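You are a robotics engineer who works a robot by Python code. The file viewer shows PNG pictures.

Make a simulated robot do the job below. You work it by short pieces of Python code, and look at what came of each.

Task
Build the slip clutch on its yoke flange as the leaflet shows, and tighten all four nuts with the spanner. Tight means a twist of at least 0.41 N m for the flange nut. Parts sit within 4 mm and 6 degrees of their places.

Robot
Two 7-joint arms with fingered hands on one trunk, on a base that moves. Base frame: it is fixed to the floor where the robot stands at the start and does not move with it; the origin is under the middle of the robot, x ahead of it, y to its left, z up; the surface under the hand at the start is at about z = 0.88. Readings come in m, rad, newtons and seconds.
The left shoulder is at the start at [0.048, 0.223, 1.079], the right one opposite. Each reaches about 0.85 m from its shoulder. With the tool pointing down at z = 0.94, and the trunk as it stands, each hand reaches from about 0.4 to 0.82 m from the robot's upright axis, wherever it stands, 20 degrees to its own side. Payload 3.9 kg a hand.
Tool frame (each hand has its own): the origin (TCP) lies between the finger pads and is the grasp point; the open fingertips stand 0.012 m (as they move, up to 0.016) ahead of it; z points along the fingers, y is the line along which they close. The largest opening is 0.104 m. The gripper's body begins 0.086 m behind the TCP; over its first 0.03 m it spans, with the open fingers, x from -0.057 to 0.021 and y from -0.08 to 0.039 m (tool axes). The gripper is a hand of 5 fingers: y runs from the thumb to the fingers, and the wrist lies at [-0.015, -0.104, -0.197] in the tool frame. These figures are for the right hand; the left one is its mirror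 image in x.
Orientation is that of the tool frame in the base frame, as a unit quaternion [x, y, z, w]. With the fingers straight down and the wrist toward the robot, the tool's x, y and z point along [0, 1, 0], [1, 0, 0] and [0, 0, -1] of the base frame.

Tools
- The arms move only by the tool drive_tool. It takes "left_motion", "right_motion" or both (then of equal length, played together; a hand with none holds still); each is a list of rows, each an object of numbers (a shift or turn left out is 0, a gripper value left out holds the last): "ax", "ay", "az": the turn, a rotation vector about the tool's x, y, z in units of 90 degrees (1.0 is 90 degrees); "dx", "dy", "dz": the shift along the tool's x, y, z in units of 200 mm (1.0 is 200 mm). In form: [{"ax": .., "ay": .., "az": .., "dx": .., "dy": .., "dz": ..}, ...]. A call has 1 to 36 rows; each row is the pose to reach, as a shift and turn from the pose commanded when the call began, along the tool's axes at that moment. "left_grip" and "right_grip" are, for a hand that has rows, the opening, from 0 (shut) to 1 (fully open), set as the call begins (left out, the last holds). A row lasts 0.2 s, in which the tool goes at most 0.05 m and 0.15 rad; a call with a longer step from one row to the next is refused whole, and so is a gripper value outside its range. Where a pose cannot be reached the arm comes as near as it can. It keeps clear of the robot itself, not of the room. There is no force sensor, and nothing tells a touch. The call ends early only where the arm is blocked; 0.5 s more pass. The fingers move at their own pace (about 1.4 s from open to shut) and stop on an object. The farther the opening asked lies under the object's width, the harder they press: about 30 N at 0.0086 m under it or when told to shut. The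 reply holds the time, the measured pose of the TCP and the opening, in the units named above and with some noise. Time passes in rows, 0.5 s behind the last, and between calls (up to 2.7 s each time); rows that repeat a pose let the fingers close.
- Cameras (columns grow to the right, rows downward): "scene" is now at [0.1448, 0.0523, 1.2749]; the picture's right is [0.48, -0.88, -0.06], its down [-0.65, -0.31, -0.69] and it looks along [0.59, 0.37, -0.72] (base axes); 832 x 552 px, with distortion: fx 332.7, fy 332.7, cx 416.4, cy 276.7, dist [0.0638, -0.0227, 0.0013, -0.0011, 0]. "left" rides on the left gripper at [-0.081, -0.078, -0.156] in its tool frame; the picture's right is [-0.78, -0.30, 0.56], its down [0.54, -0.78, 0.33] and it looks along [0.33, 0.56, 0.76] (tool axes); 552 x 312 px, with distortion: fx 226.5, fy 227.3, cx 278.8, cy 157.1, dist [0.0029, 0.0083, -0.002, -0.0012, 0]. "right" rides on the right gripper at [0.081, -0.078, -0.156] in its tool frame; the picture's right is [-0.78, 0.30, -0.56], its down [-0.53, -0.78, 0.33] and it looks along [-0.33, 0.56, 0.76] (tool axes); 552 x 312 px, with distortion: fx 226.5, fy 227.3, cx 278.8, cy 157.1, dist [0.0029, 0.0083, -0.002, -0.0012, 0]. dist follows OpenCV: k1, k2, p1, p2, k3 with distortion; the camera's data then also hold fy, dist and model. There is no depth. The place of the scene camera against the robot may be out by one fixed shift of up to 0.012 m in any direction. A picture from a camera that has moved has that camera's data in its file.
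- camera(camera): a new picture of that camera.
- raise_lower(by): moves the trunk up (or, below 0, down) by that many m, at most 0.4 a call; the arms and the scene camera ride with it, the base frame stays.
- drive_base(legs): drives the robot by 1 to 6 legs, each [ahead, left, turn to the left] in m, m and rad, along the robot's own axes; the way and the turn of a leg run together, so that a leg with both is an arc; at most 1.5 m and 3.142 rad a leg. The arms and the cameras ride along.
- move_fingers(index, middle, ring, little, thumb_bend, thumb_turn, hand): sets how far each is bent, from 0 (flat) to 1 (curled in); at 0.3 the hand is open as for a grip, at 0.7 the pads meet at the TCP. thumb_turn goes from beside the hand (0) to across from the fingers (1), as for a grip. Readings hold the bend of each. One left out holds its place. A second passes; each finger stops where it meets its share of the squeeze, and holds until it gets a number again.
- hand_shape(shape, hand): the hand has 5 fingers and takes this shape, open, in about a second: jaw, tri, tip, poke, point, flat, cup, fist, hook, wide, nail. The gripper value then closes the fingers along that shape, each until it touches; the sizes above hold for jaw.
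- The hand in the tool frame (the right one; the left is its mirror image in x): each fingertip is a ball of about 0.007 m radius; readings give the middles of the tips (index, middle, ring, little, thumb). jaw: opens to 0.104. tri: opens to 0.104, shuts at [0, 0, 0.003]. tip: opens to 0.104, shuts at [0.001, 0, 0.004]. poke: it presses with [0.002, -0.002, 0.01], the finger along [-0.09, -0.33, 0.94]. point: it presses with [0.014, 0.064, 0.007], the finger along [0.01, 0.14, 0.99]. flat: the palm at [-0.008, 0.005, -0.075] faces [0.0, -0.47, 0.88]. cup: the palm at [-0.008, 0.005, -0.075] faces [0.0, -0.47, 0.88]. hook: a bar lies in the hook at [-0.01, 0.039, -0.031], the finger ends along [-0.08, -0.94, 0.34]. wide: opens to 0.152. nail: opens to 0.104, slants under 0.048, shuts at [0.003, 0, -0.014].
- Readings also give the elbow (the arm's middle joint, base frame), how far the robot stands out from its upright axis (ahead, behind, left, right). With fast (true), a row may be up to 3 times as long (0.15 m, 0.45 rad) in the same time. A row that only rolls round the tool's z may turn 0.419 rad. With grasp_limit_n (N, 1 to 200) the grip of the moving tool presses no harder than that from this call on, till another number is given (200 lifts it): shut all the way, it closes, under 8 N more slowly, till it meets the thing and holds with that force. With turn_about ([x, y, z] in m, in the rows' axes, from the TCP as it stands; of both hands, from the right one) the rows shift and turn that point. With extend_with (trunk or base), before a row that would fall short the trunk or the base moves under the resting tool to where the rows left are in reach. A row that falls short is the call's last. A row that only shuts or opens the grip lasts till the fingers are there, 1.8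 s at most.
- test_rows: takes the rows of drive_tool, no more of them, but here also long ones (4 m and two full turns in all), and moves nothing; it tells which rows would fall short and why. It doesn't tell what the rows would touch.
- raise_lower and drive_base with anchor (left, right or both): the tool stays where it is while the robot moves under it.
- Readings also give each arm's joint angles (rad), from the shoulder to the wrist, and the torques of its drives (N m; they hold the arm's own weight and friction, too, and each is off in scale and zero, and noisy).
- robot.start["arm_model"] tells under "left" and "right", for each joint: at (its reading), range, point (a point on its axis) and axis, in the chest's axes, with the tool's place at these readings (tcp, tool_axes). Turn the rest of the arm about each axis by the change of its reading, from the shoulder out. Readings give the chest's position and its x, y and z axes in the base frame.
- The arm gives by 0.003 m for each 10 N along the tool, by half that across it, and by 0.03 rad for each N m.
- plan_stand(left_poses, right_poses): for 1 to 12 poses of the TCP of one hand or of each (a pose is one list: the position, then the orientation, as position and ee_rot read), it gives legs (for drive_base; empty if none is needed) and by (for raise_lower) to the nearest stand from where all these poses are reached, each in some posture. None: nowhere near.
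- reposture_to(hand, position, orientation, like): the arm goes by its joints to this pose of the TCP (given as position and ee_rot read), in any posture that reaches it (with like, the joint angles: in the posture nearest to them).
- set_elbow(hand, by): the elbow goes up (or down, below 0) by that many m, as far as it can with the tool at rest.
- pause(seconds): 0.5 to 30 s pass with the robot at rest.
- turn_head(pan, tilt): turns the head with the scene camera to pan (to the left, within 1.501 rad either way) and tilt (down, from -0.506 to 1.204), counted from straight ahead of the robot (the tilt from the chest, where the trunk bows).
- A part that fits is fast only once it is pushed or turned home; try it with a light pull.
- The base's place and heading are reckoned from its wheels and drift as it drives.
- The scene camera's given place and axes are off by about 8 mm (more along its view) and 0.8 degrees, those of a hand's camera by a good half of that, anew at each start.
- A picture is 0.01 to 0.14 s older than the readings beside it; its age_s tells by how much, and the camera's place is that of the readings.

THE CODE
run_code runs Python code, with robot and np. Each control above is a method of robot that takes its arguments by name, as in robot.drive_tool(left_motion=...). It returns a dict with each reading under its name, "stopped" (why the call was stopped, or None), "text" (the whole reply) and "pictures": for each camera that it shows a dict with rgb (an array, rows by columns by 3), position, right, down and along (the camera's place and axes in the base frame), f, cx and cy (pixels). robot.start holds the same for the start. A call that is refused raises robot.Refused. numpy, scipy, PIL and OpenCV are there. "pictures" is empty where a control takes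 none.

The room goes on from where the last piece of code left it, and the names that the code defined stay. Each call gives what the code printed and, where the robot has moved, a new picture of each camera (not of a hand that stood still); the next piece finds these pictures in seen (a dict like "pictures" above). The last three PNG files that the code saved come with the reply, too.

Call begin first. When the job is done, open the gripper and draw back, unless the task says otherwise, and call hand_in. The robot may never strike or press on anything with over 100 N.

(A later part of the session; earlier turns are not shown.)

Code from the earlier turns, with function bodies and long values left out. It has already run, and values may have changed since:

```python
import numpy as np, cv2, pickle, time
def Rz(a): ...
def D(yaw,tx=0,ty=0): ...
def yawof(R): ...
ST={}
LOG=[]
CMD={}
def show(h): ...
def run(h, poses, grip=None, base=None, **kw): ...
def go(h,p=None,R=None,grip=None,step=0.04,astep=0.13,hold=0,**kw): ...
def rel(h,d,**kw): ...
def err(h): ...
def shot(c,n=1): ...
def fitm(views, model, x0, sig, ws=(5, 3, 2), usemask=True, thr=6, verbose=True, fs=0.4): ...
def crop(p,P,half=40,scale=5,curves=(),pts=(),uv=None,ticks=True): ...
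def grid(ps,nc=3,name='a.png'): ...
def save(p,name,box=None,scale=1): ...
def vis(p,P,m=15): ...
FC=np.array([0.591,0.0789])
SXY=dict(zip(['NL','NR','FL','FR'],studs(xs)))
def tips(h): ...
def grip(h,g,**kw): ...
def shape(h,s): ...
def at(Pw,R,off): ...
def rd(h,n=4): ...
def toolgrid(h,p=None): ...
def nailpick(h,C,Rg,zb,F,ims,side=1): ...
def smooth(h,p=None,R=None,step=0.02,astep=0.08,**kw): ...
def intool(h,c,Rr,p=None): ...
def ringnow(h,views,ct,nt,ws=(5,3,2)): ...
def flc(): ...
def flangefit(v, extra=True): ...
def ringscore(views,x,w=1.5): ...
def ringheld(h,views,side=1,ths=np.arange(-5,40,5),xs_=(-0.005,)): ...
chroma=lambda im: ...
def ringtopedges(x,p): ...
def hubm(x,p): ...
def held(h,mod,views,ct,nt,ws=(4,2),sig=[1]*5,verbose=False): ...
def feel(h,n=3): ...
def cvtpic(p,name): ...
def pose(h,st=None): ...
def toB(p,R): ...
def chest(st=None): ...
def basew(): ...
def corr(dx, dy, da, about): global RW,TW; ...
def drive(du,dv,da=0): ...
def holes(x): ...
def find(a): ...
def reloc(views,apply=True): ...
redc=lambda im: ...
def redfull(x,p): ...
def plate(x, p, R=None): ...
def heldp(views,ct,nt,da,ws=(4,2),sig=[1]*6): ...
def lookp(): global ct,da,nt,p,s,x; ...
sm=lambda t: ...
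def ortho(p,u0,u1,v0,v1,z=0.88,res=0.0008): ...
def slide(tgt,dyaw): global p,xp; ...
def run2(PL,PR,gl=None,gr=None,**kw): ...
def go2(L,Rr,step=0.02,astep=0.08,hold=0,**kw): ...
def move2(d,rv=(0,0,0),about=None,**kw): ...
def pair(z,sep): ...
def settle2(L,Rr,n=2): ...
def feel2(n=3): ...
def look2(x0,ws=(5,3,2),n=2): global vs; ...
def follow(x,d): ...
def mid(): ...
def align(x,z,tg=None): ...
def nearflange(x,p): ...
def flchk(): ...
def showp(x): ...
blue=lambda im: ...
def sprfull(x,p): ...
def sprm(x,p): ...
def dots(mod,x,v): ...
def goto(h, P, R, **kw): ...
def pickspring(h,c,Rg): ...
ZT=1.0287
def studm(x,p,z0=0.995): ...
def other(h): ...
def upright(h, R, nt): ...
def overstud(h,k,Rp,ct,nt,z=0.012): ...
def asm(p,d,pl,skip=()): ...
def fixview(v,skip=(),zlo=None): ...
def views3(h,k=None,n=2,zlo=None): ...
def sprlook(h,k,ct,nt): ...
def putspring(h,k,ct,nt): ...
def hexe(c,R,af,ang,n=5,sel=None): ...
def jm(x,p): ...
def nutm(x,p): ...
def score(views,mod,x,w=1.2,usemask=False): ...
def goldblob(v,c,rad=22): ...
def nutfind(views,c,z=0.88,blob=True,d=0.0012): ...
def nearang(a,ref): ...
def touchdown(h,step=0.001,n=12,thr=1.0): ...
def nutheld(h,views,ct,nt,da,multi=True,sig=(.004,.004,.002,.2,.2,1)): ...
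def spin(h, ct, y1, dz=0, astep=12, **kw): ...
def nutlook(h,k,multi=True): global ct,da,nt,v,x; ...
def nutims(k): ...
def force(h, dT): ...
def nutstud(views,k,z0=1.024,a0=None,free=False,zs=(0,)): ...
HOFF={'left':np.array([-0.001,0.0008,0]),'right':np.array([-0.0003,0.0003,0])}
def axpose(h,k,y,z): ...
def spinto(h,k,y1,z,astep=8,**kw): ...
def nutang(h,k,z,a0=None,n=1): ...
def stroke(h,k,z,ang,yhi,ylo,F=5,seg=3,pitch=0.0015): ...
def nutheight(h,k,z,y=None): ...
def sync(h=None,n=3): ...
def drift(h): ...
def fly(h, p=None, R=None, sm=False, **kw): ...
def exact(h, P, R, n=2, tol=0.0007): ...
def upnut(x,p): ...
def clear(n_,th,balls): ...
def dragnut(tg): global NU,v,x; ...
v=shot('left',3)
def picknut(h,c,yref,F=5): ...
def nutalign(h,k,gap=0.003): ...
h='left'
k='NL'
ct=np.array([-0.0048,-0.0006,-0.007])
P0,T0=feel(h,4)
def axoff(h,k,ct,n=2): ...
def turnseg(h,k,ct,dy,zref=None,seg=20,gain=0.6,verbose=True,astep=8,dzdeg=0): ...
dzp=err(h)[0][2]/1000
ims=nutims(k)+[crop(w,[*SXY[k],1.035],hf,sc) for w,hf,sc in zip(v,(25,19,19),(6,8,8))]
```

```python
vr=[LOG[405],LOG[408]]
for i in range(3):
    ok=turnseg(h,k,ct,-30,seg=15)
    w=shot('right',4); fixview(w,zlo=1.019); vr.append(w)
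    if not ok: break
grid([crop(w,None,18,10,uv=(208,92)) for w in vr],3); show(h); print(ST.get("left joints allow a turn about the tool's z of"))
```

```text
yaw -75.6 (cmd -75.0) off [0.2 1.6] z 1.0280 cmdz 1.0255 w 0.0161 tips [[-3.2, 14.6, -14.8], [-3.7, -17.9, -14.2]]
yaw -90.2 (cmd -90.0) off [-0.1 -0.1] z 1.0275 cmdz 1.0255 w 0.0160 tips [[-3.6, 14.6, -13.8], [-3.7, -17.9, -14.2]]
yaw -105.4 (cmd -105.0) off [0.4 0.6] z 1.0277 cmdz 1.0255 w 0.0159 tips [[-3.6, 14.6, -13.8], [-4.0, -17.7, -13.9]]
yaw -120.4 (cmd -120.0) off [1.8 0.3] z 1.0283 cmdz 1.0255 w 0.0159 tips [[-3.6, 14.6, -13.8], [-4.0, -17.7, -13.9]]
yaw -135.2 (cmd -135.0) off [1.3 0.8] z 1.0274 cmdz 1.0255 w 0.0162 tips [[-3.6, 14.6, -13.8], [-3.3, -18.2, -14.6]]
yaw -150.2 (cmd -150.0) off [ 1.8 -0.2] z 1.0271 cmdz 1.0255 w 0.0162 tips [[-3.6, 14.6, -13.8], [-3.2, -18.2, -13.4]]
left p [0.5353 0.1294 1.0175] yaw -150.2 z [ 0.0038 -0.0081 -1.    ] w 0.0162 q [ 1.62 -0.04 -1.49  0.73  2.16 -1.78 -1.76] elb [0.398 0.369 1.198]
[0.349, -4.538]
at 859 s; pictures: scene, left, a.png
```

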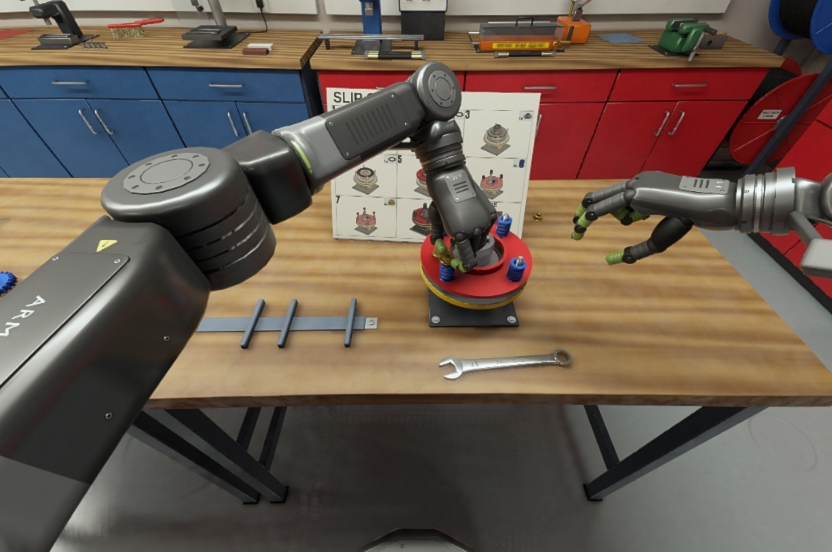

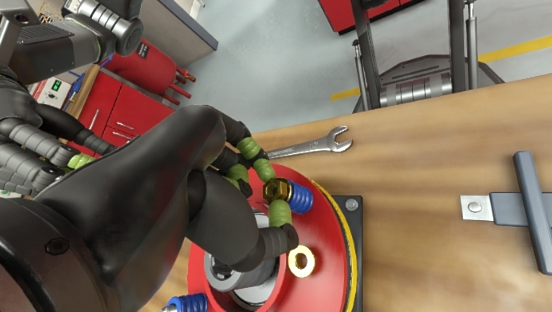

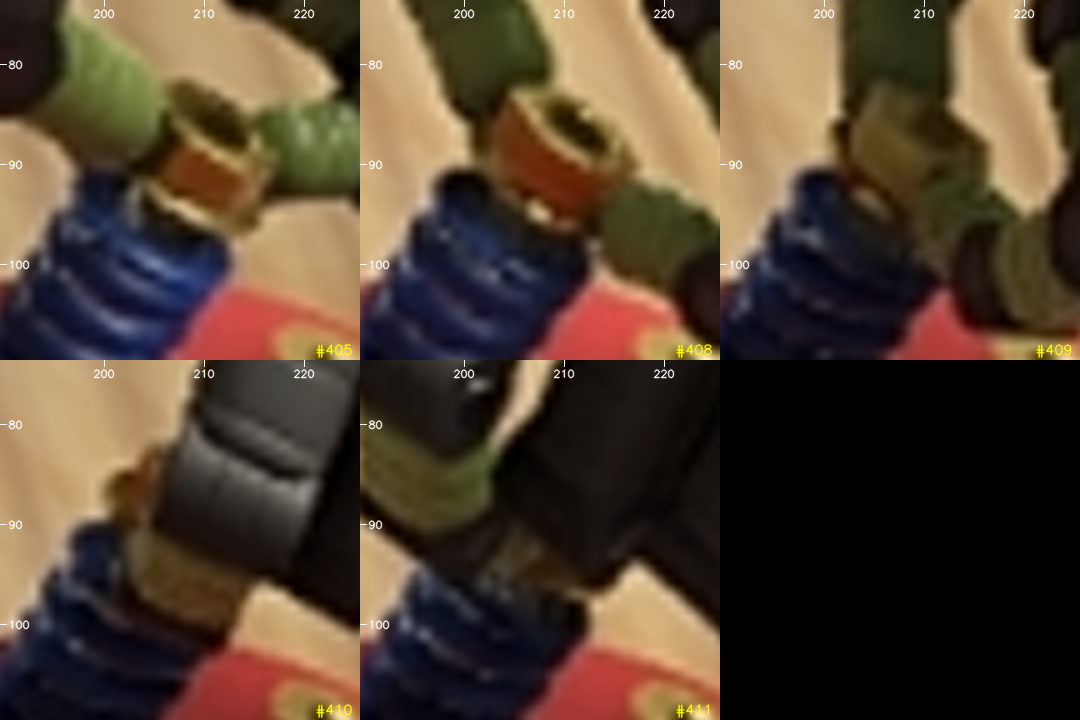

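```python
ct=np.array([-0.0048,-0.001,-0.0075])
print(err(h)); P0,T0=feel(h,4); vs=[shot(h,3)]
for i in range(3):
    rel(h,[0,0,0.002]); P,T=feel(h,3); print(((P-P0)*1000).round(1),force(h,T-T0).round(1),(tips(h)[[0,4]]*1000).round(1).tolist()); vs.append(shot(h,3))
grid([crop(w,None,30,8,uv=(285,192)) for w in vs],2)
```

```text
(array([1.8027, 2.8595, 1.6   ]), array([-0.4631, -0.2188, -0.2028]))
[-0.1 -0.1  0.1] [-0.1  0.4 -3.9] [[-2.6, 14.2, -13.3], [-3.2, -18.2, -13.4]]
[ 0.4 -1.1 -0.6] [-0.6 -0.9 -6.3] [[-2.6, 14.2, -13.3], [-3.8, -18.6, -14.0]]
[-1.6 -1.2  0.6] [-2.8 -2.3 -9.9] [[-2.6, 14.2, -13.3], [-2.5, -19.2, -13.5]]
at 861 s; pictures: scene, a.png
```

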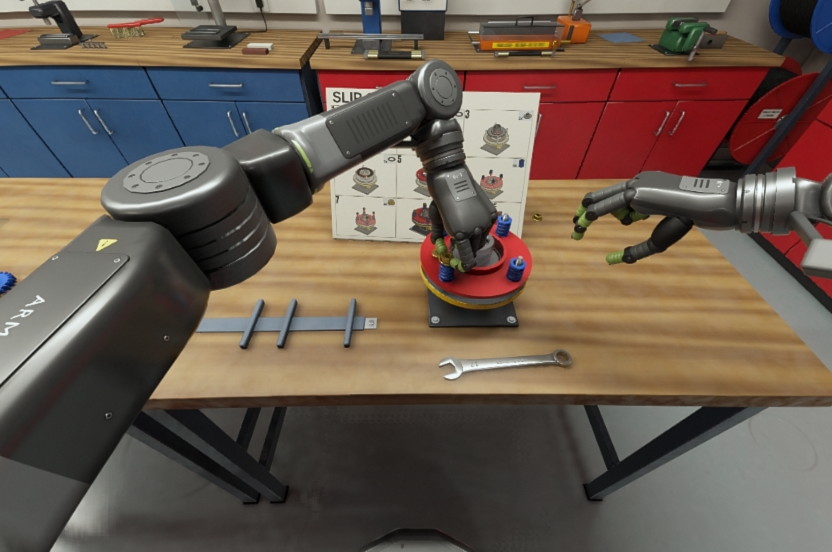

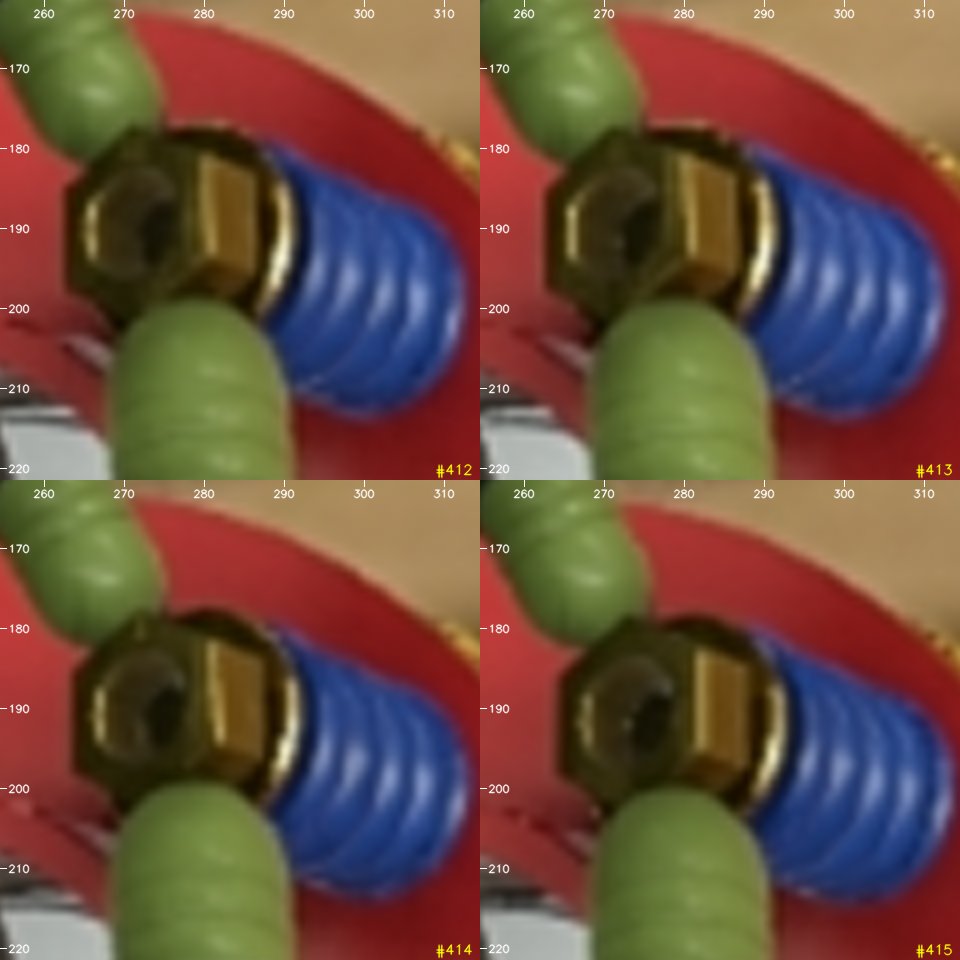

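```python
rel(h,[0,0,-0.003]); print(err(h))
grip(h,0.36,hold=1); v1=shot(h,2)
sync(h); rel(h,[0,0,0.02],step=0.005); v2=shot(h,2)
P=at([*SXY[k],1.05]+HOFF[h],D(15),ct); p0,R0=CMD[h]
spin(h,ct,15,astep=8); fly(h,P,D(15))
v=views3(h,n=3,zlo=1.019); x=nutstud(v,k,1.0245,zs=(-0.001,0.001)); xf=nutstud(v,k,x[2],a0=x[5],free=True)
grid(nutims(k)+[crop(w,[*SXY[k],1.035],hf,sc) for w,hf,sc in zip(v,(25,19,19),(6,8,8))],3)
```

```text
(array([ 0.1339,  1.7847, -1.    ]), array([-0.5342, -0.309 , -0.3519]))
fix [array([-0.8,  1.4,  0.4]), array([-4.1,  1.5,  4.8]), array([ 1.9,  1.8, -0. ])]
NL z 1.0238 ang 36.0 off [0.3 0.6] tilt [ 0. -0.] sc 115
NL z 1.0238 ang 37.1 off [0.5 0.9] tilt [ 0.03 -0.03] sc 116
at 869 s; pictures: scene, left, a.png
```

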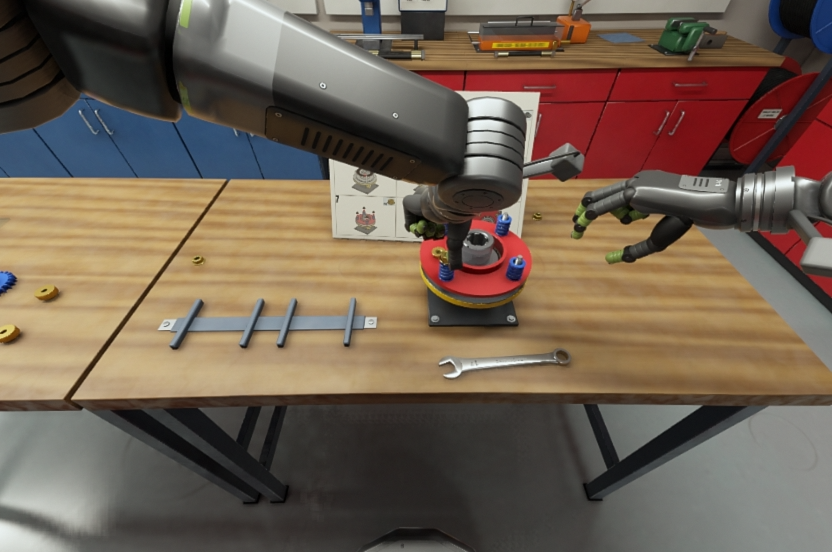

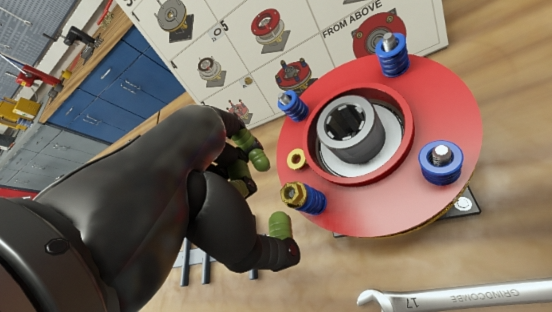

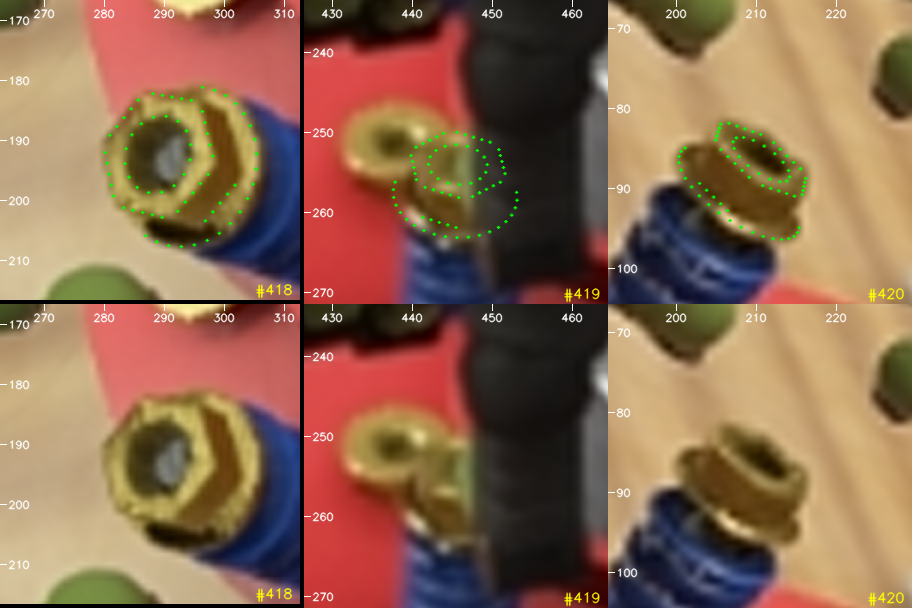

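```python
CT={'left':np.array([-0.0038,-0.001,-0.0078]),'right':np.array([0.0038,-0.001,-0.0078])}
def views2(h,n=3,zlo=1.019):
    v=[shot(h,n),shot(other(h),n)]; v=[v[0]]+[w for w in v[1:] if vis(w,[*FC,1.0],30)]
    f=[fixview(w,zlo=zlo) for w in v]; print('fix',f); return v
def hgrip(h,k,y0,z,F=5):
    ct=CT[h]; R=D(y0); P=at(np.array([*SXY[k],z])+HOFF[h],R,ct)
    a,b=drift(h)
    if a>2.5 or b>0.7: sync(h)
    go(h,P+[0,0,0.012],R,step=0.02); go(h,P,R,step=0.005); e=exact(h,P,R,1)
    grip(h,0.0,grasp_limit_n=F,hold=1); T,w,_,_=rd(h,2); print('grip y %.0f w %.4f'%(y0,w),e,(T[[0,4]]*1000).round(1).tolist()); return w
def hback(h,k,y,z,up=0.02):
    grip(h,0.36,hold=0); sync(h); rel(h,[0,0,up],step=0.007); ct=CT[h]
    p0,R0=CMD[h]; dy=y-YC[h]; c=p0+R0@ct; n=int(np.ceil(abs(dy)/20)); 
    run(h,[(c-Rz(dy*i/n)@R0@ct,Rz(dy*i/n)@R0) for i in range(1,n+1)],fast=True) if False else run(h,[(c-Rz(dy*i/(n*3))@R0@ct,Rz(dy*i/(n*3))@R0) for i in range(1,3*n+1)])
    YC[h]=y
YC={'left':15,'right':0}
def hmeas(h,k,z,a0=None,zlo=1.019):
    global v,x
    v=views2(h,3,zlo); x=nutstud(v,k,z,zs=(-0.0015,0,0.001)); return x[2],x[5]*100%60
hgrip(h,k,36,1.0238); v1=shot(h,2); YC[h]=36
ok=turnseg(h,k,CT[h],-180,seg=30); YC[h]-=180; v2=shot(h,2)
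hback(h,k,20,1.0238); z,a=hmeas(h,k,1.023)
grid([crop(w,None,19,8,uv=(279,190)) for w in (v1,v2)]+[crop(w,[*SXY[k],1.03],19,8,dots(nutm,x,w)) for w in v],4)
```

```text
grip y 36 w 0.0158 [-0.1 -1.7 -0.4] [[-2.8, 13.6, -12.7], [-2.6, -19.1, -13.7]]
yaw 5.9 (cmd 6.1) off [-0.6  2.8] z 1.0261 cmdz 1.0242 w 0.0156 tips [[-2.8, 13.6, -12.7], [-2.9, -18.2, -14.5]]
yaw -24.3 (cmd -23.9) off [0.3 1.6] z 1.0247 cmdz 1.0242 w 0.0161 tips [[-3.1, 15.5, -13.3], [-2.0, -17.7, -15.5]]
yaw -54.2 (cmd -53.9) off [2.  1.4] z 1.0251 cmdz 1.0242 w 0.0162 tips [[-3.1, 15.5, -13.3], [-2.0, -17.7, -15.5]]
yaw -84.2 (cmd -83.9) off [ 0.9 -0.1] z 1.0250 cmdz 1.0242 w 0.0158 tips [[-3.1, 15.5, -13.3], [-1.5, -18.5, -14.8]]
yaw -114.2 (cmd -113.9) off [ 2.1 -2.6] z 1.0258 cmdz 1.0242 w 0.0150 tips [[-3.2, 13.6, -12.3], [-2.3, -18.0, -14.7]]
yaw -143.9 (cmd -143.9) off [ 0.8 -1.8] z 1.0248 cmdz 1.0242 w 0.0149 tips [[-3.2, 13.6, -12.3], [-1.9, -18.7, -13.3]]
fix [array([-0. ,  1.4,  0.1]), array([1.6, 1.4, 0.2])]
NL z 1.0245 ang 45.0 off [-0.5 -0.5] tilt [-0. -0.] sc 79
at 890 s; pictures: scene, left, a.png
```

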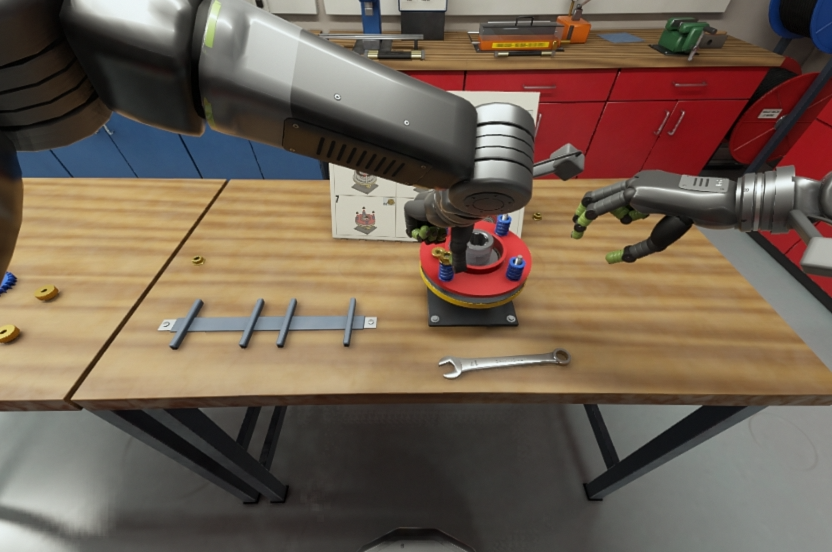

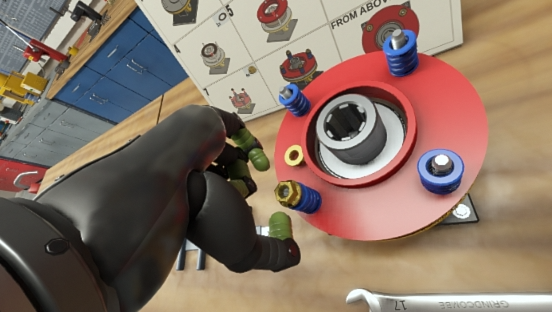

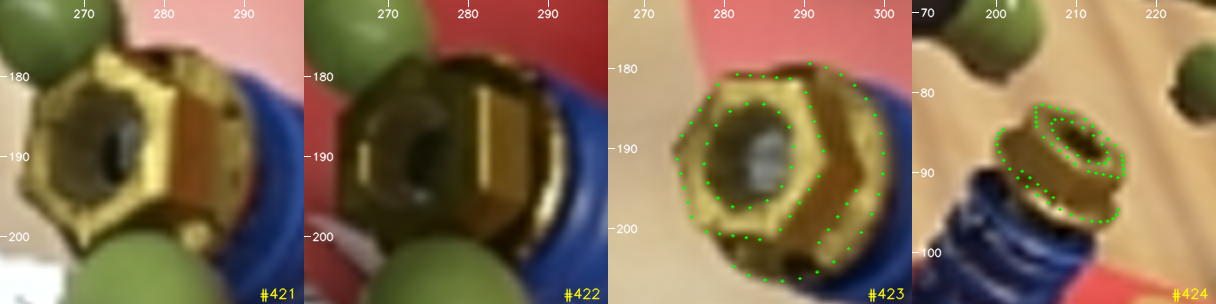

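```python
def sidez(w,k,z0,a,xy=None):
    xy=SXY[k] if xy is None else xy
    best=None
    for dz in(-0.001,0,0.001):
        x=fitm([w],nutm,[*xy,z0+dz,0,0,a/100],[1e-6,1e-6,.01,1e-5,1e-5,0.02],ws=(2,1.5,1.2),usemask=False,verbose=False); sc=score([w],nutm,x)
        if best is None or sc>best[0]: best=(sc,x)
    return best[1][2].round(4),round(best[0])
print(sidez(LOG[420],k,1.024,36),sidez(LOG[424],k,1.024,45),sidez(LOG[418],k,1.024,36),sidez(LOG[423],k,1.024,45))
grid([crop(LOG[i],None,15,14,uv=(207,93)) for i in (405,420,424)],3)
```

```text
(np.float64(1.0242), 42) (np.float64(1.0241), 34) (np.float64(1.0249), 46) (np.float64(1.0235), 42)
at 890 s; pictures: a.png
```

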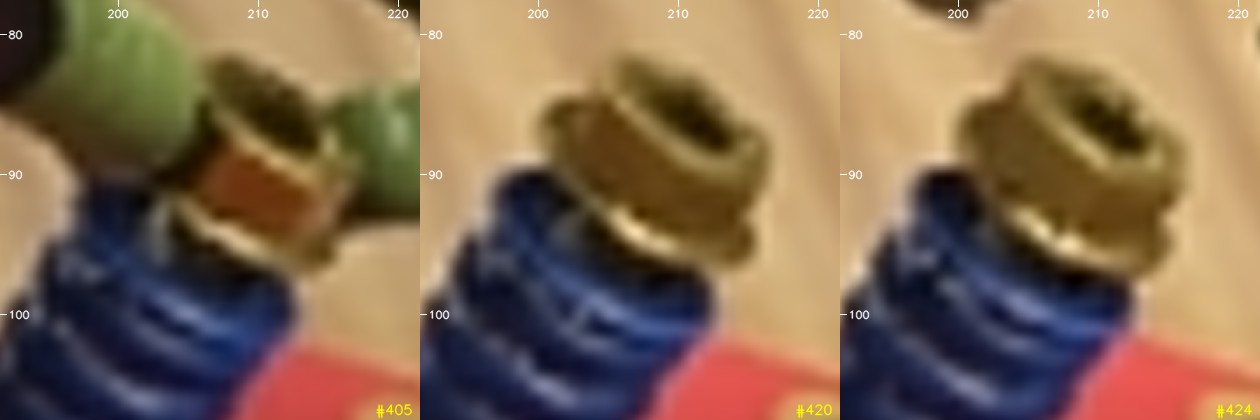

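```python
t0=time.time()
def strokes(h,k,n,z,a,yhi=45,ylo=-160,F=5,yview=20,pitch=0.0015,seg=34):
    out=[]
    for i in range(n):
        y0=yhi-((yhi-a)%60); w=hgrip(h,k,y0,z,F); YC[h]=y0
        if not(0.0135<w<0.0215): print('bad grip'); hback(h,k,yview,z); break
        dy=ylo-y0; ok=turnseg(h,k,CT[h],dy,seg=seg,verbose=False,gain=0.5,dzdeg=pitch/360); YC[h]+=dy; e,y,w,T=axoff(h,k,CT[h]); v2=shot(h,1)
        hback(h,k,yview,z); z+=dy/360*pitch; zm,a=hmeas(h,k,z); print('  dy %.0f end w %.4f lag %.0f z pred %.4f meas %.4f'%(dy,w,(a-ylo+30)%60-30,z,zm),[sidez(w_,k,z,a)[0] for w_ in v])
        out.append((v2,v))
        if not ok: break
    return z,a,out
z,a,out=strokes(h,k,4,1.0233,45)
grid([crop(o[0],None,19,8,uv=(279,190)) for o in out]+[crop(o[1][-1],[*SXY[k],1.025],15,10) for o in out],4); print(time.time()-t0)
```

```text
grip y 45 w 0.0159 [-2.   0.3 -1.1] [[-3.0, 14.8, -13.4], [-2.8, -18.6, -13.8]]
fix [array([-0.2,  1.4,  1.1]), array([ 2.5,  2.2, -0.6])]
NL z 1.0234 ang 26.8 off [-0.1 -0.1] tilt [ 0. -0.] sc 79
  dy -205 end w 0.0125 lag 7 z pred 1.0224 meas 1.0234 [np.float64(1.0233), np.float64(1.0231)]
grip y 27 w 0.0171 [1.2 0.5 1.9] [[-3.5, 15.0, -13.8], [-1.7, -16.8, -14.7]]
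fix [array([-1.5,  1.5,  2. ]), array([ 2.6,  2.1, -0.6])]
NL z 1.0225 ang 21.9 off [-0.3 -0.3] tilt [ 0. -0.] sc 73
  dy -187 end w 0.0167 lag 2 z pred 1.0217 meas 1.0225 [np.float64(1.0218), np.float64(1.0222)]
grip y 22 w 0.0170 [-1.3  0.3  2. ] [[-3.0, 15.6, -14.1], [-2.8, -17.1, -14.8]]
fix [array([-0.5,  1.6,  1.2]), array([ 2.4,  2. , -0.5])]
NL z 1.0221 ang 29.1 off [-0.4  0.1] tilt [-0. -0.] sc 90
  dy -182 end w 0.0162 lag 9 z pred 1.0209 meas 1.0221 [np.float64(1.0221), np.float64(1.022)]
grip y 29 w 0.0170 [ 1.6 -0.7 -0.9] [[-2.6, 16.0, -13.0], [-2.5, -17.6, -14.8]]
fix [array([-1. ,  2.1,  0.1]), array([ 1.9,  2. , -0.2])]
NL z 1.0207 ang 24.9 off [-0.1 -0. ] tilt [ 0. -0.] sc 79
  dy -189 end w 0.0159 lag 5 z pred 1.0201 meas 1.0207 [np.float64(1.0208), np.float64(1.0204)]
329.0725784301758
at 972 s; pictures: scene, a.png
```

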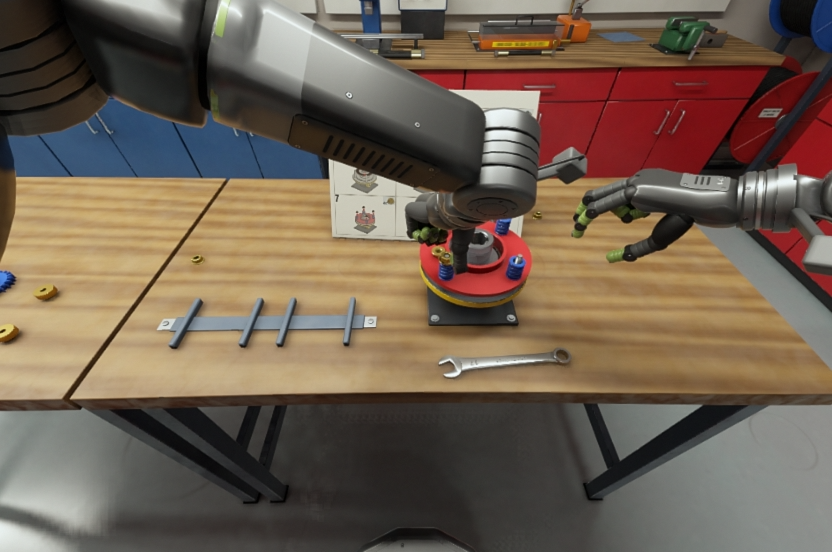

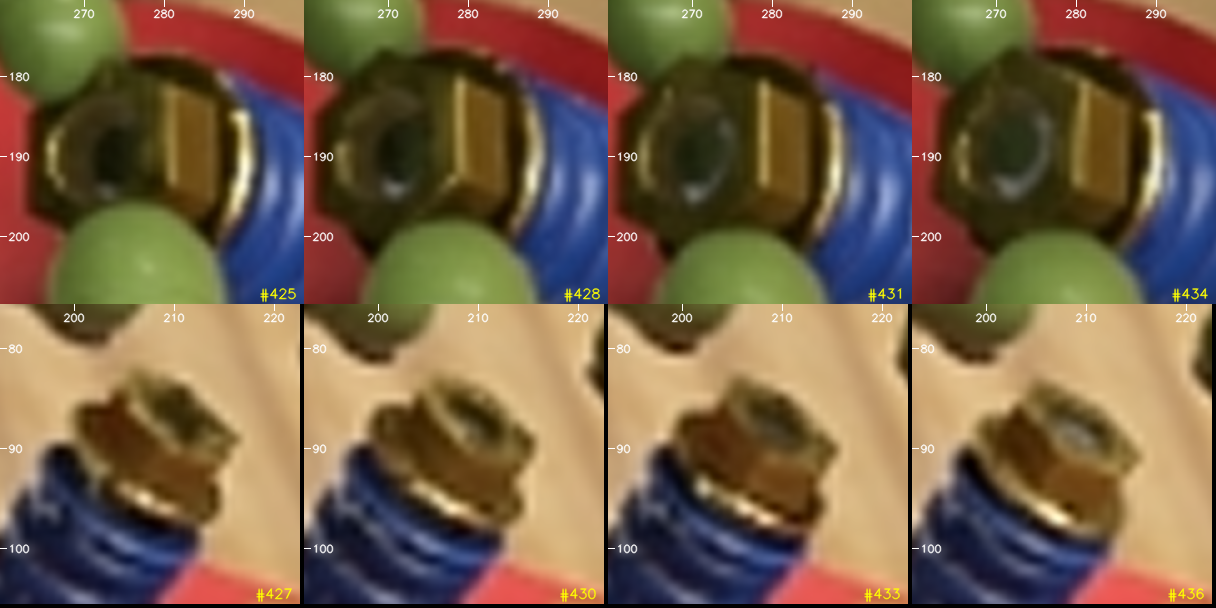

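```python
z,a,out=strokes(h,k,4,1.0204,a)
grid([crop(o[0],None,19,8,uv=(279,190)) for o in out]+[crop(o[1][-1],[*SXY[k],1.02],15,10) for o in out],4)
```

```text
grip y 25 w 0.0171 [ 0.1 -0.2  0. ] [[-3.2, 14.1, -12.7], [-1.5, -18.1, -15.3]]
fix [array([-0.7,  1.8,  0.4]), array([ 1.7,  2. , -0.1])]
NL z 1.0206 ang 30.1 off [-0.1 -0.4] tilt [-0. -0.] sc 87
  dy -185 end w 0.0159 lag 10 z pred 1.0196 meas 1.0206 [np.float64(1.02), np.float64(1.0204)]
grip y 30 w 0.0173 [ 1.2 -1.2  0.9] [[-2.3, 16.0, -13.3], [-2.9, -16.7, -14.5]]
fix [array([-0.7,  1.6,  1.5]), array([ 3. ,  2.7, -1. ])]
NL z 1.0192 ang 18.4 off [-0.1 -0.2] tilt [ 0. -0.] sc 80
  dy -190 end w 0.0163 lag -2 z pred 1.0188 meas 1.0192 [np.float64(1.0191), np.float64(1.0191)]
grip y 18 w 0.0163 [-1.3 -0.8  0.6] [[-2.8, 14.7, -12.8], [-2.9, -17.5, -14.7]]
fix [array([-0.3,  0.8,  1.2]), array([1.6, 1.5, 0.1])]
NL z 1.0192 ang 27.3 off [-0.3 -0.7] tilt [ 0. -0.] sc 82
  dy -178 end w 0.0155 lag 7 z pred 1.0181 meas 1.0192 [np.float64(1.0182), np.float64(1.0189)]
grip y 27 w 0.0173 [ 0.7 -1.4  0.2] [[-2.4, 16.2, -13.1], [-1.8, -18.1, -14.6]]
fix [array([0.3, 1.2, 0.5]), array([ 1.9,  1.8, -0.1])]
NL z 1.0187 ang 5.3 off [-0.4 -0.1] tilt [ 0. -0.] sc 82
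  dy -187 end w 0.0174 lag -15 z pred 1.0173 meas 1.0187 [np.float64(1.0183), np.float64(1.0184)]
at 1053 s; pictures: scene, left, a.png
```

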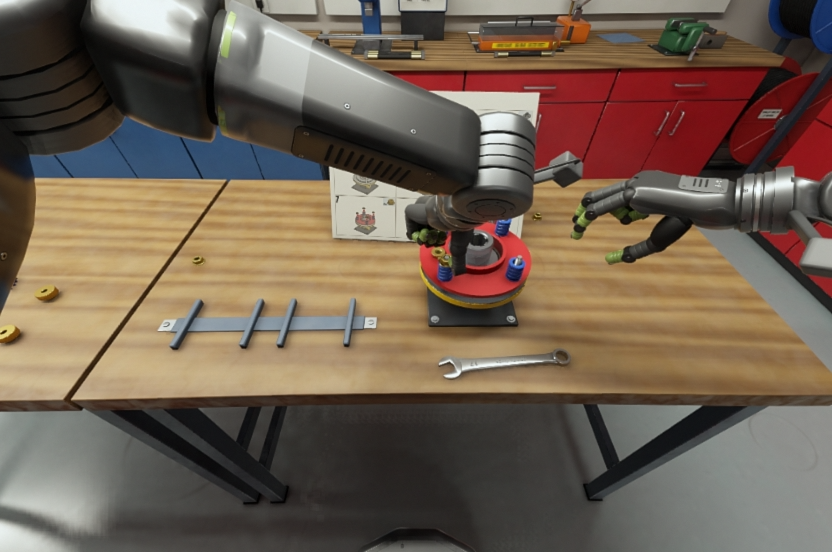

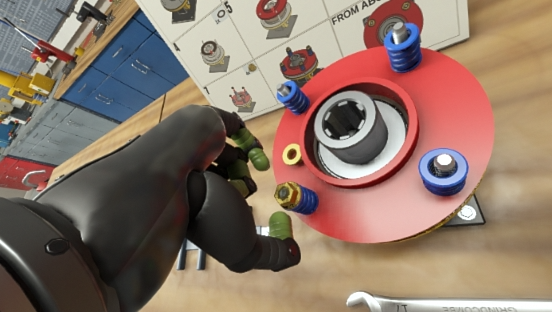

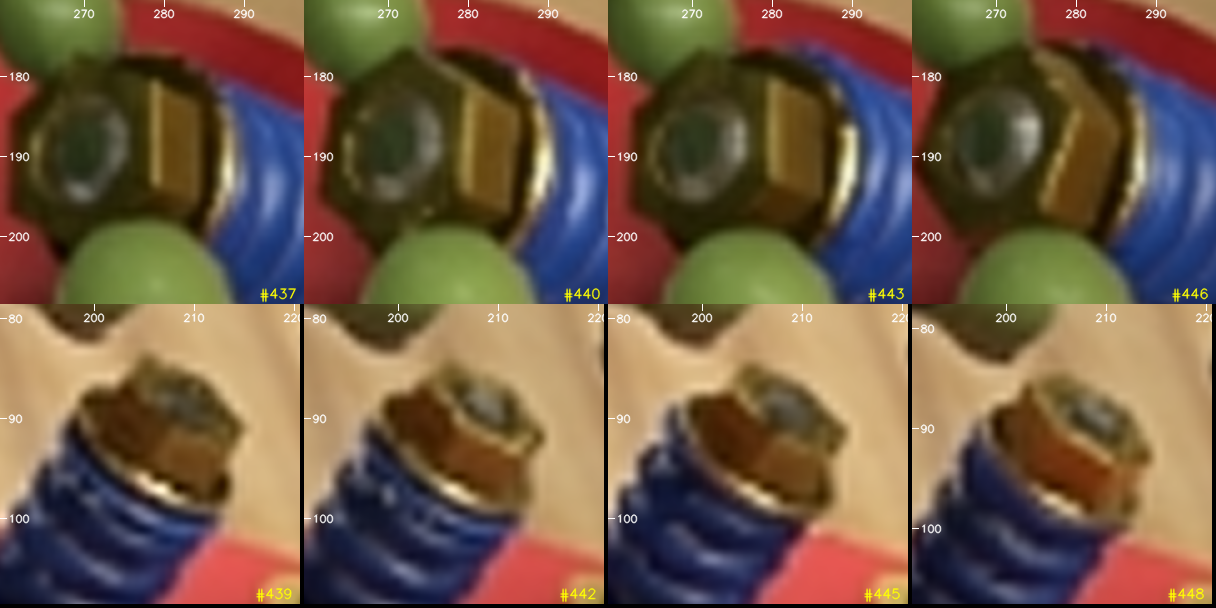

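```python
print(a); hgrip(h,k,5,1.0183,F=14); YC[h]=5; vs=[shot(h,2)]
for i in range(4):
    turnseg(h,k,CT[h],-15,seg=15); YC[h]-=15; vs.append(shot(h,2))
hback(h,k,20,1.0183); z,a=hmeas(h,k,1.0183)
grid([crop(w,None,19,8,uv=(276,190)) for w in vs]+[crop(w,[*SXY[k],1.025],19,8,dots(nutm,x,w)) for w in v],4)
```

```text
5.295521822901394
grip y 5 w 0.0143 [ 1.1  0.2 -1.6] [[-3.1, 14.9, -12.8], [-1.8, -15.8, -16.1]]
yaw -9.8 (cmd -10.0) off [0.6 0.9] z 1.0206 cmdz 1.0199 w 0.0141 tips [[-3.9, 14.9, -13.2], [-1.8, -15.8, -16.1]]
yaw -25.1 (cmd -25.0) off [ 0.7 -0.9] z 1.0195 cmdz 1.0199 w 0.0140 tips [[-3.9, 14.9, -13.2], [-1.8, -15.8, -16.1]]
yaw -39.7 (cmd -40.0) off [0.6 1.2] z 1.0207 cmdz 1.0199 w 0.0140 tips [[-4.4, 14.7, -12.0], [-3.3, -15.3, -15.5]]
yaw -54.9 (cmd -55.0) off [ 1.3 -0. ] z 1.0197 cmdz 1.0199 w 0.0141 tips [[-4.4, 14.7, -12.0], [-3.3, -15.3, -15.5]]
fix [array([0.5, 0.9, 0.5]), array([ 2.1,  2. , -0. ])]
NL z 1.0182 ang 1.4 off [-0.1  0.2] tilt [ 0. -0.] sc 82
at 1066 s; pictures: scene, a.png
```

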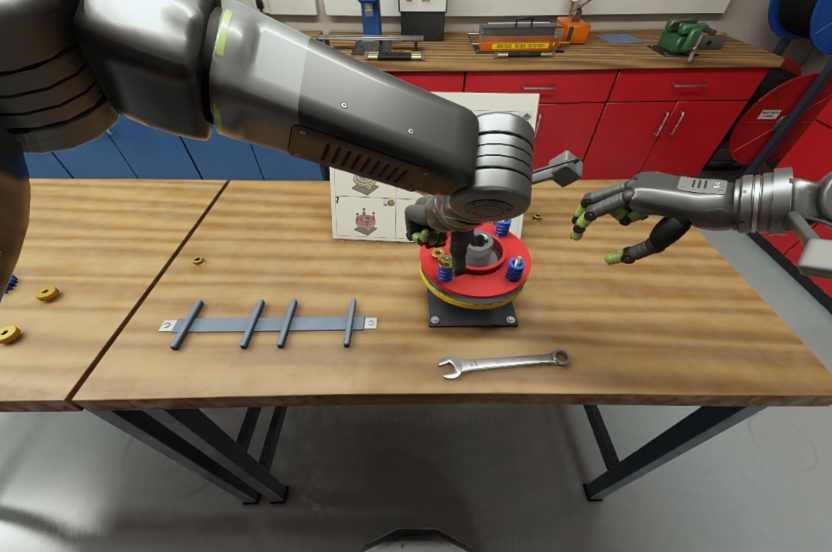

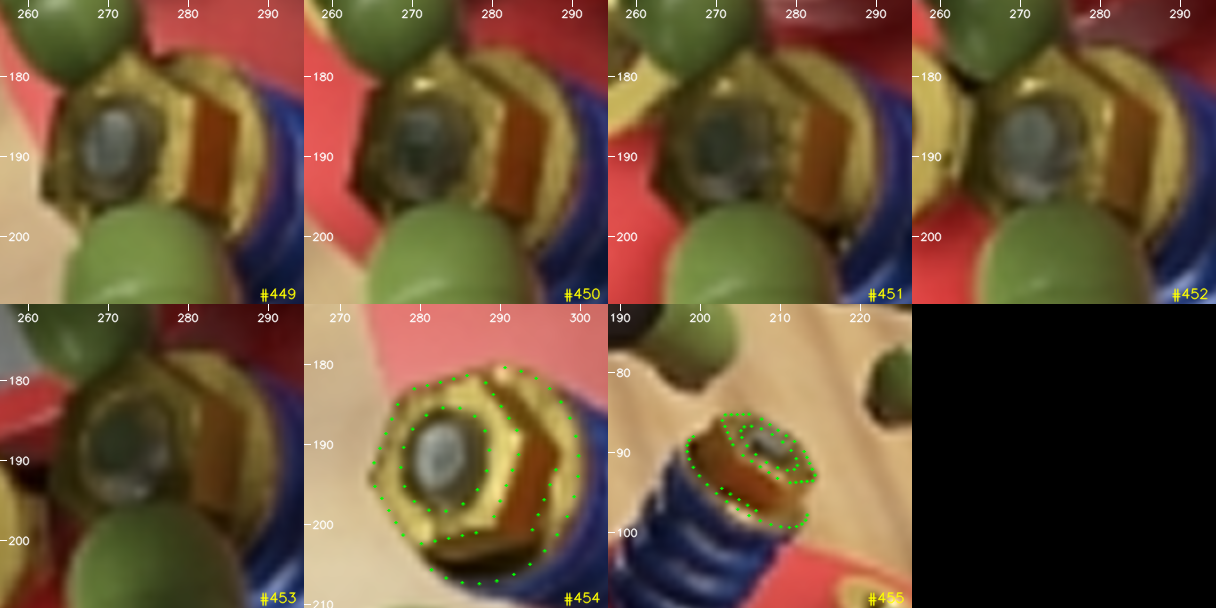

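```python
def wstroke(h,k,y0,z,dy,F=12,seg=30):
    hgrip(h,k,y0,z,F=F); YC[h]=y0; vs=[shot(h,1)]; n=int(np.ceil(abs(dy)/seg)); ws=[]
    for i in range(n):
        ok=turnseg(h,k,CT[h],dy/n,seg=seg,verbose=False); YC[h]+=dy/n; e,y,w,T=axoff(h,k,CT[h],1); vs.append(shot(h,1)); ws.append((round(y),round(w*1000,1),(e[:2]*1000).round(1).tolist(),round((T[0,0]-T[4,0])*1000,1)))
        if not ok: break
        if np.linalg.norm(e[:2])>0.001: rel(h,[*(-0.5*e[:2]),0])
    print(ws); return vs
vs=wstroke(h,k,1,1.0178,-160,F=12,seg=27); ye=YC[h]
hback(h,k,20,1.0183); z,a=hmeas(h,k,1.0175); print('lag',(a-ye+30)%60-30)
grid([crop(w,None,19,8,uv=(276,190)) for w in vs]+[crop(w,[*SXY[k],1.025],19,8,dots(nutm,x,w)) for w in v],5)
```

```text
grip y 1 w 0.0160 [-0.3  0.2 -0.9] [[-2.0, 15.3, -12.7], [-2.7, -18.1, -13.8]]
ABORT
[(-25, np.float64(15.3), [1.3, 1.0], np.float64(0.7)), (-52, np.float64(9.9), [1.3, 2.0], np.float64(0.8)), (-79, np.float64(9.3), [1.0, -0.5], np.float64(0.7)), (-105, np.float64(7.6), [1.8, -2.1], np.float64(-4.6)), (-132, np.float64(7.2), [-2.3, 1.5], np.float64(-0.5)), (-159, np.float64(5.0), [-2.2, 6.1], np.float64(-1.7))]
fix [array([-1.3,  0.3,  1.1]), array([0.8, 0.8, 0.8])]
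NL z 1.0186 ang 45.1 off [-0.4  0.2] tilt [-0.  0.] sc 80
lag 24.117369432308237
at 1090 s; pictures: scene, left, a.png
```

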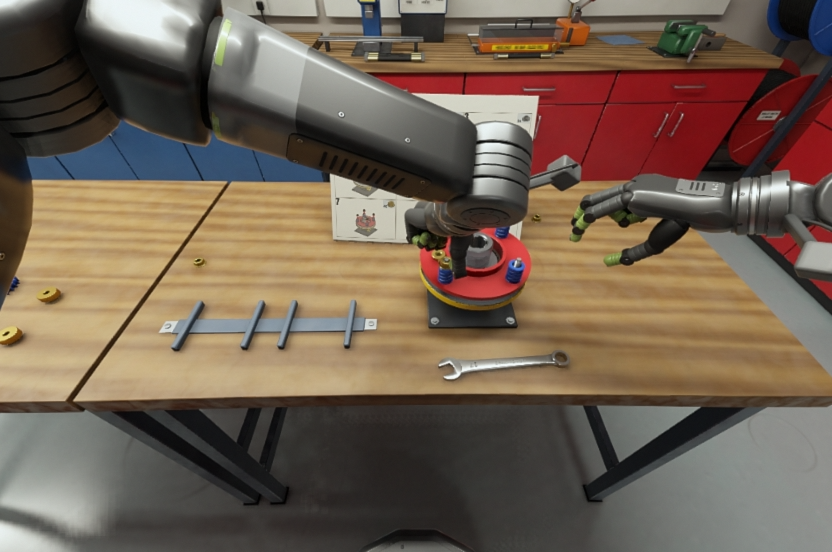

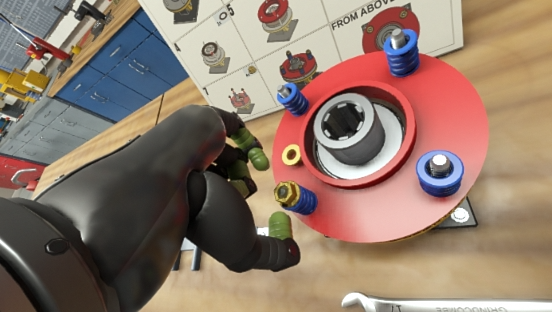

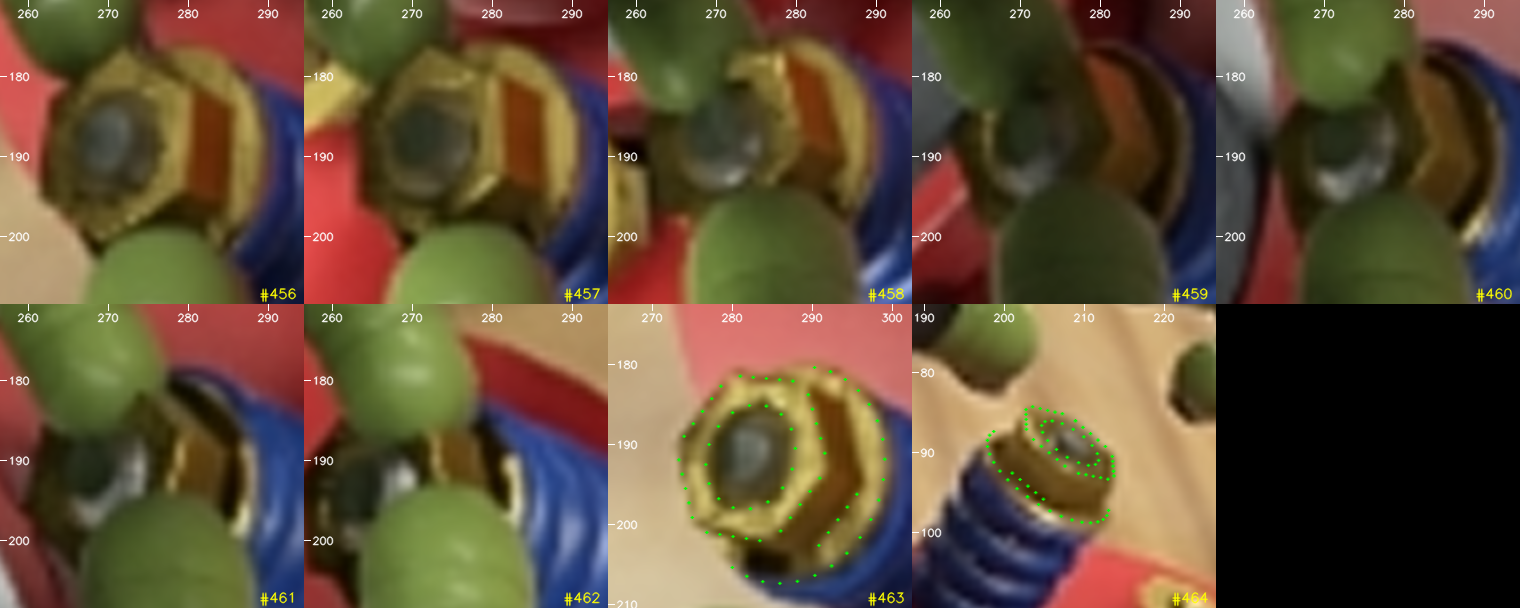

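```python
NUTS={'NL':(1.0183,45)}
fly('left',pose('left')[0]+[0,0.02,0.05],step=0.02)
shape('left','tri'); 
for g in(0.35,0.22):
    grip('left',g,hold=2,grasp_limit_n=3); T,w,P,R=rd('left',3); print(g,w,(T*1000).round(1).tolist())
v=views3('left',n=3,zlo=1.019)
c=goldblob(v[0],np.array([0.585,0.145,0.996])); print(c)
x=fitm(v[:1],upnut,[c[0],c[1],0.996,0,0],[1,1,1e-5,1e-5,1e-5],ws=(4,3,2),usemask=False); NU=x[:3].copy(); print((NU[:2]-FC)*1000)
grid([crop(w,NU,30,6,dots(upnut,x,w)) for w in v],3)
```

```text
0.35 0.0355 [[-8.1, 25.2, 3.7], [8.3, 24.9, 4.6], [25.3, -7.4, -56.0], [36.1, -7.7, -61.3], [-0.3, -25.6, 3.7]]
0.22 0.0244 [[-9.3, 18.6, 4.2], [9.5, 18.3, 2.6], [25.1, -7.2, -54.5], [36.0, -8.4, -61.4], [0.5, -19.2, 2.4]]
fix [array([-0.6,  0.5,  0.3]), array([-1. , -0.1,  1.8]), array([1. , 1.2, 0.3])]
[0.5826 0.141  0.996 ]
fit [ 0.5842  0.1423  0.996   0.     -0.    ] n 40 med 0.18 in 0.97
[-6.7633 63.373 ]
at 1096 s; pictures: scene, left, a.png
```

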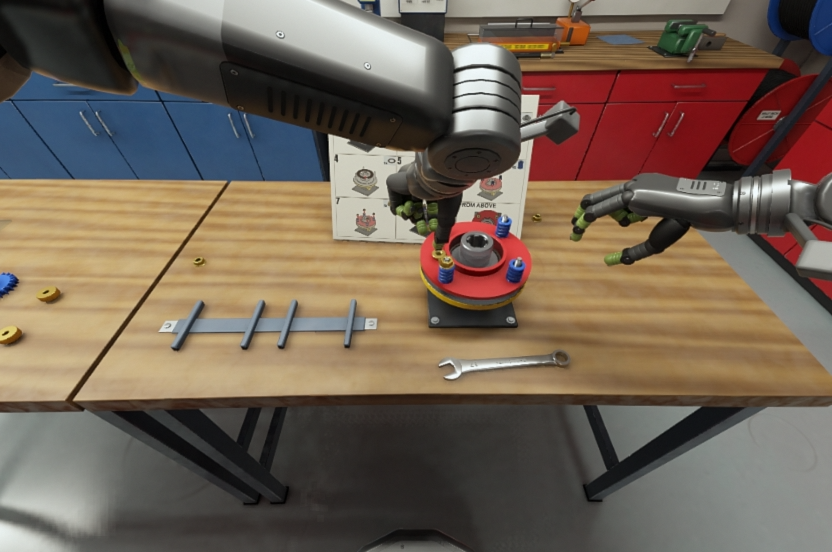

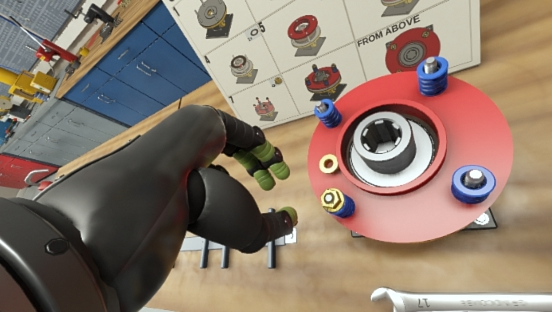

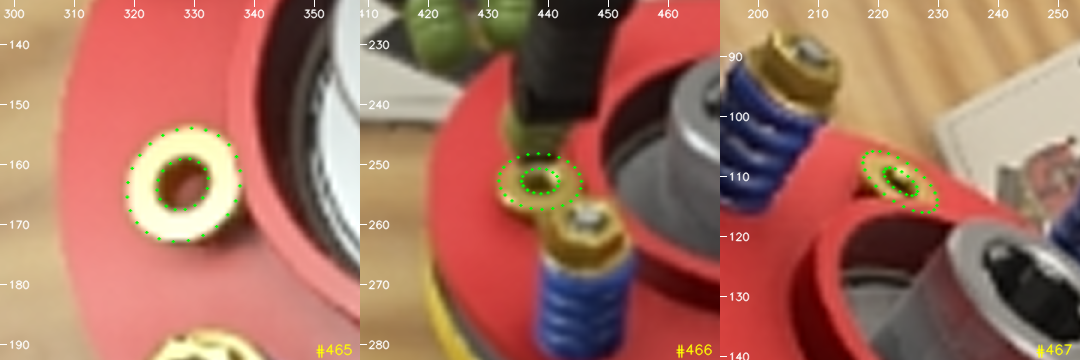

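```python
shape('left','tip'); grip('left',0.6,hold=2); Rg=D(-85)
fly('left',[0.585,0.175,1.07],Rg)
dragnut(FC+np.array([-0.002,0.082]))
```

```text
[-1.2  0.4  1.4]
touch z 1.0030 cmd 0.9993 [-2.8 -0.  -1.4  0.6]
[-0.0008  0.0063  0.0018]
[ 0.0011  0.0122 -0.0005]
[0.0047 0.0195 0.0007]
fix [array([-0.8,  1.3,  0.7]), array([-1.6,  0.2,  2.1]), array([1. , 1.2, 0.3])]
[-2.8521 83.0913] 28.47651410082781
at 1117 s; pictures: scene, left, a.png
```

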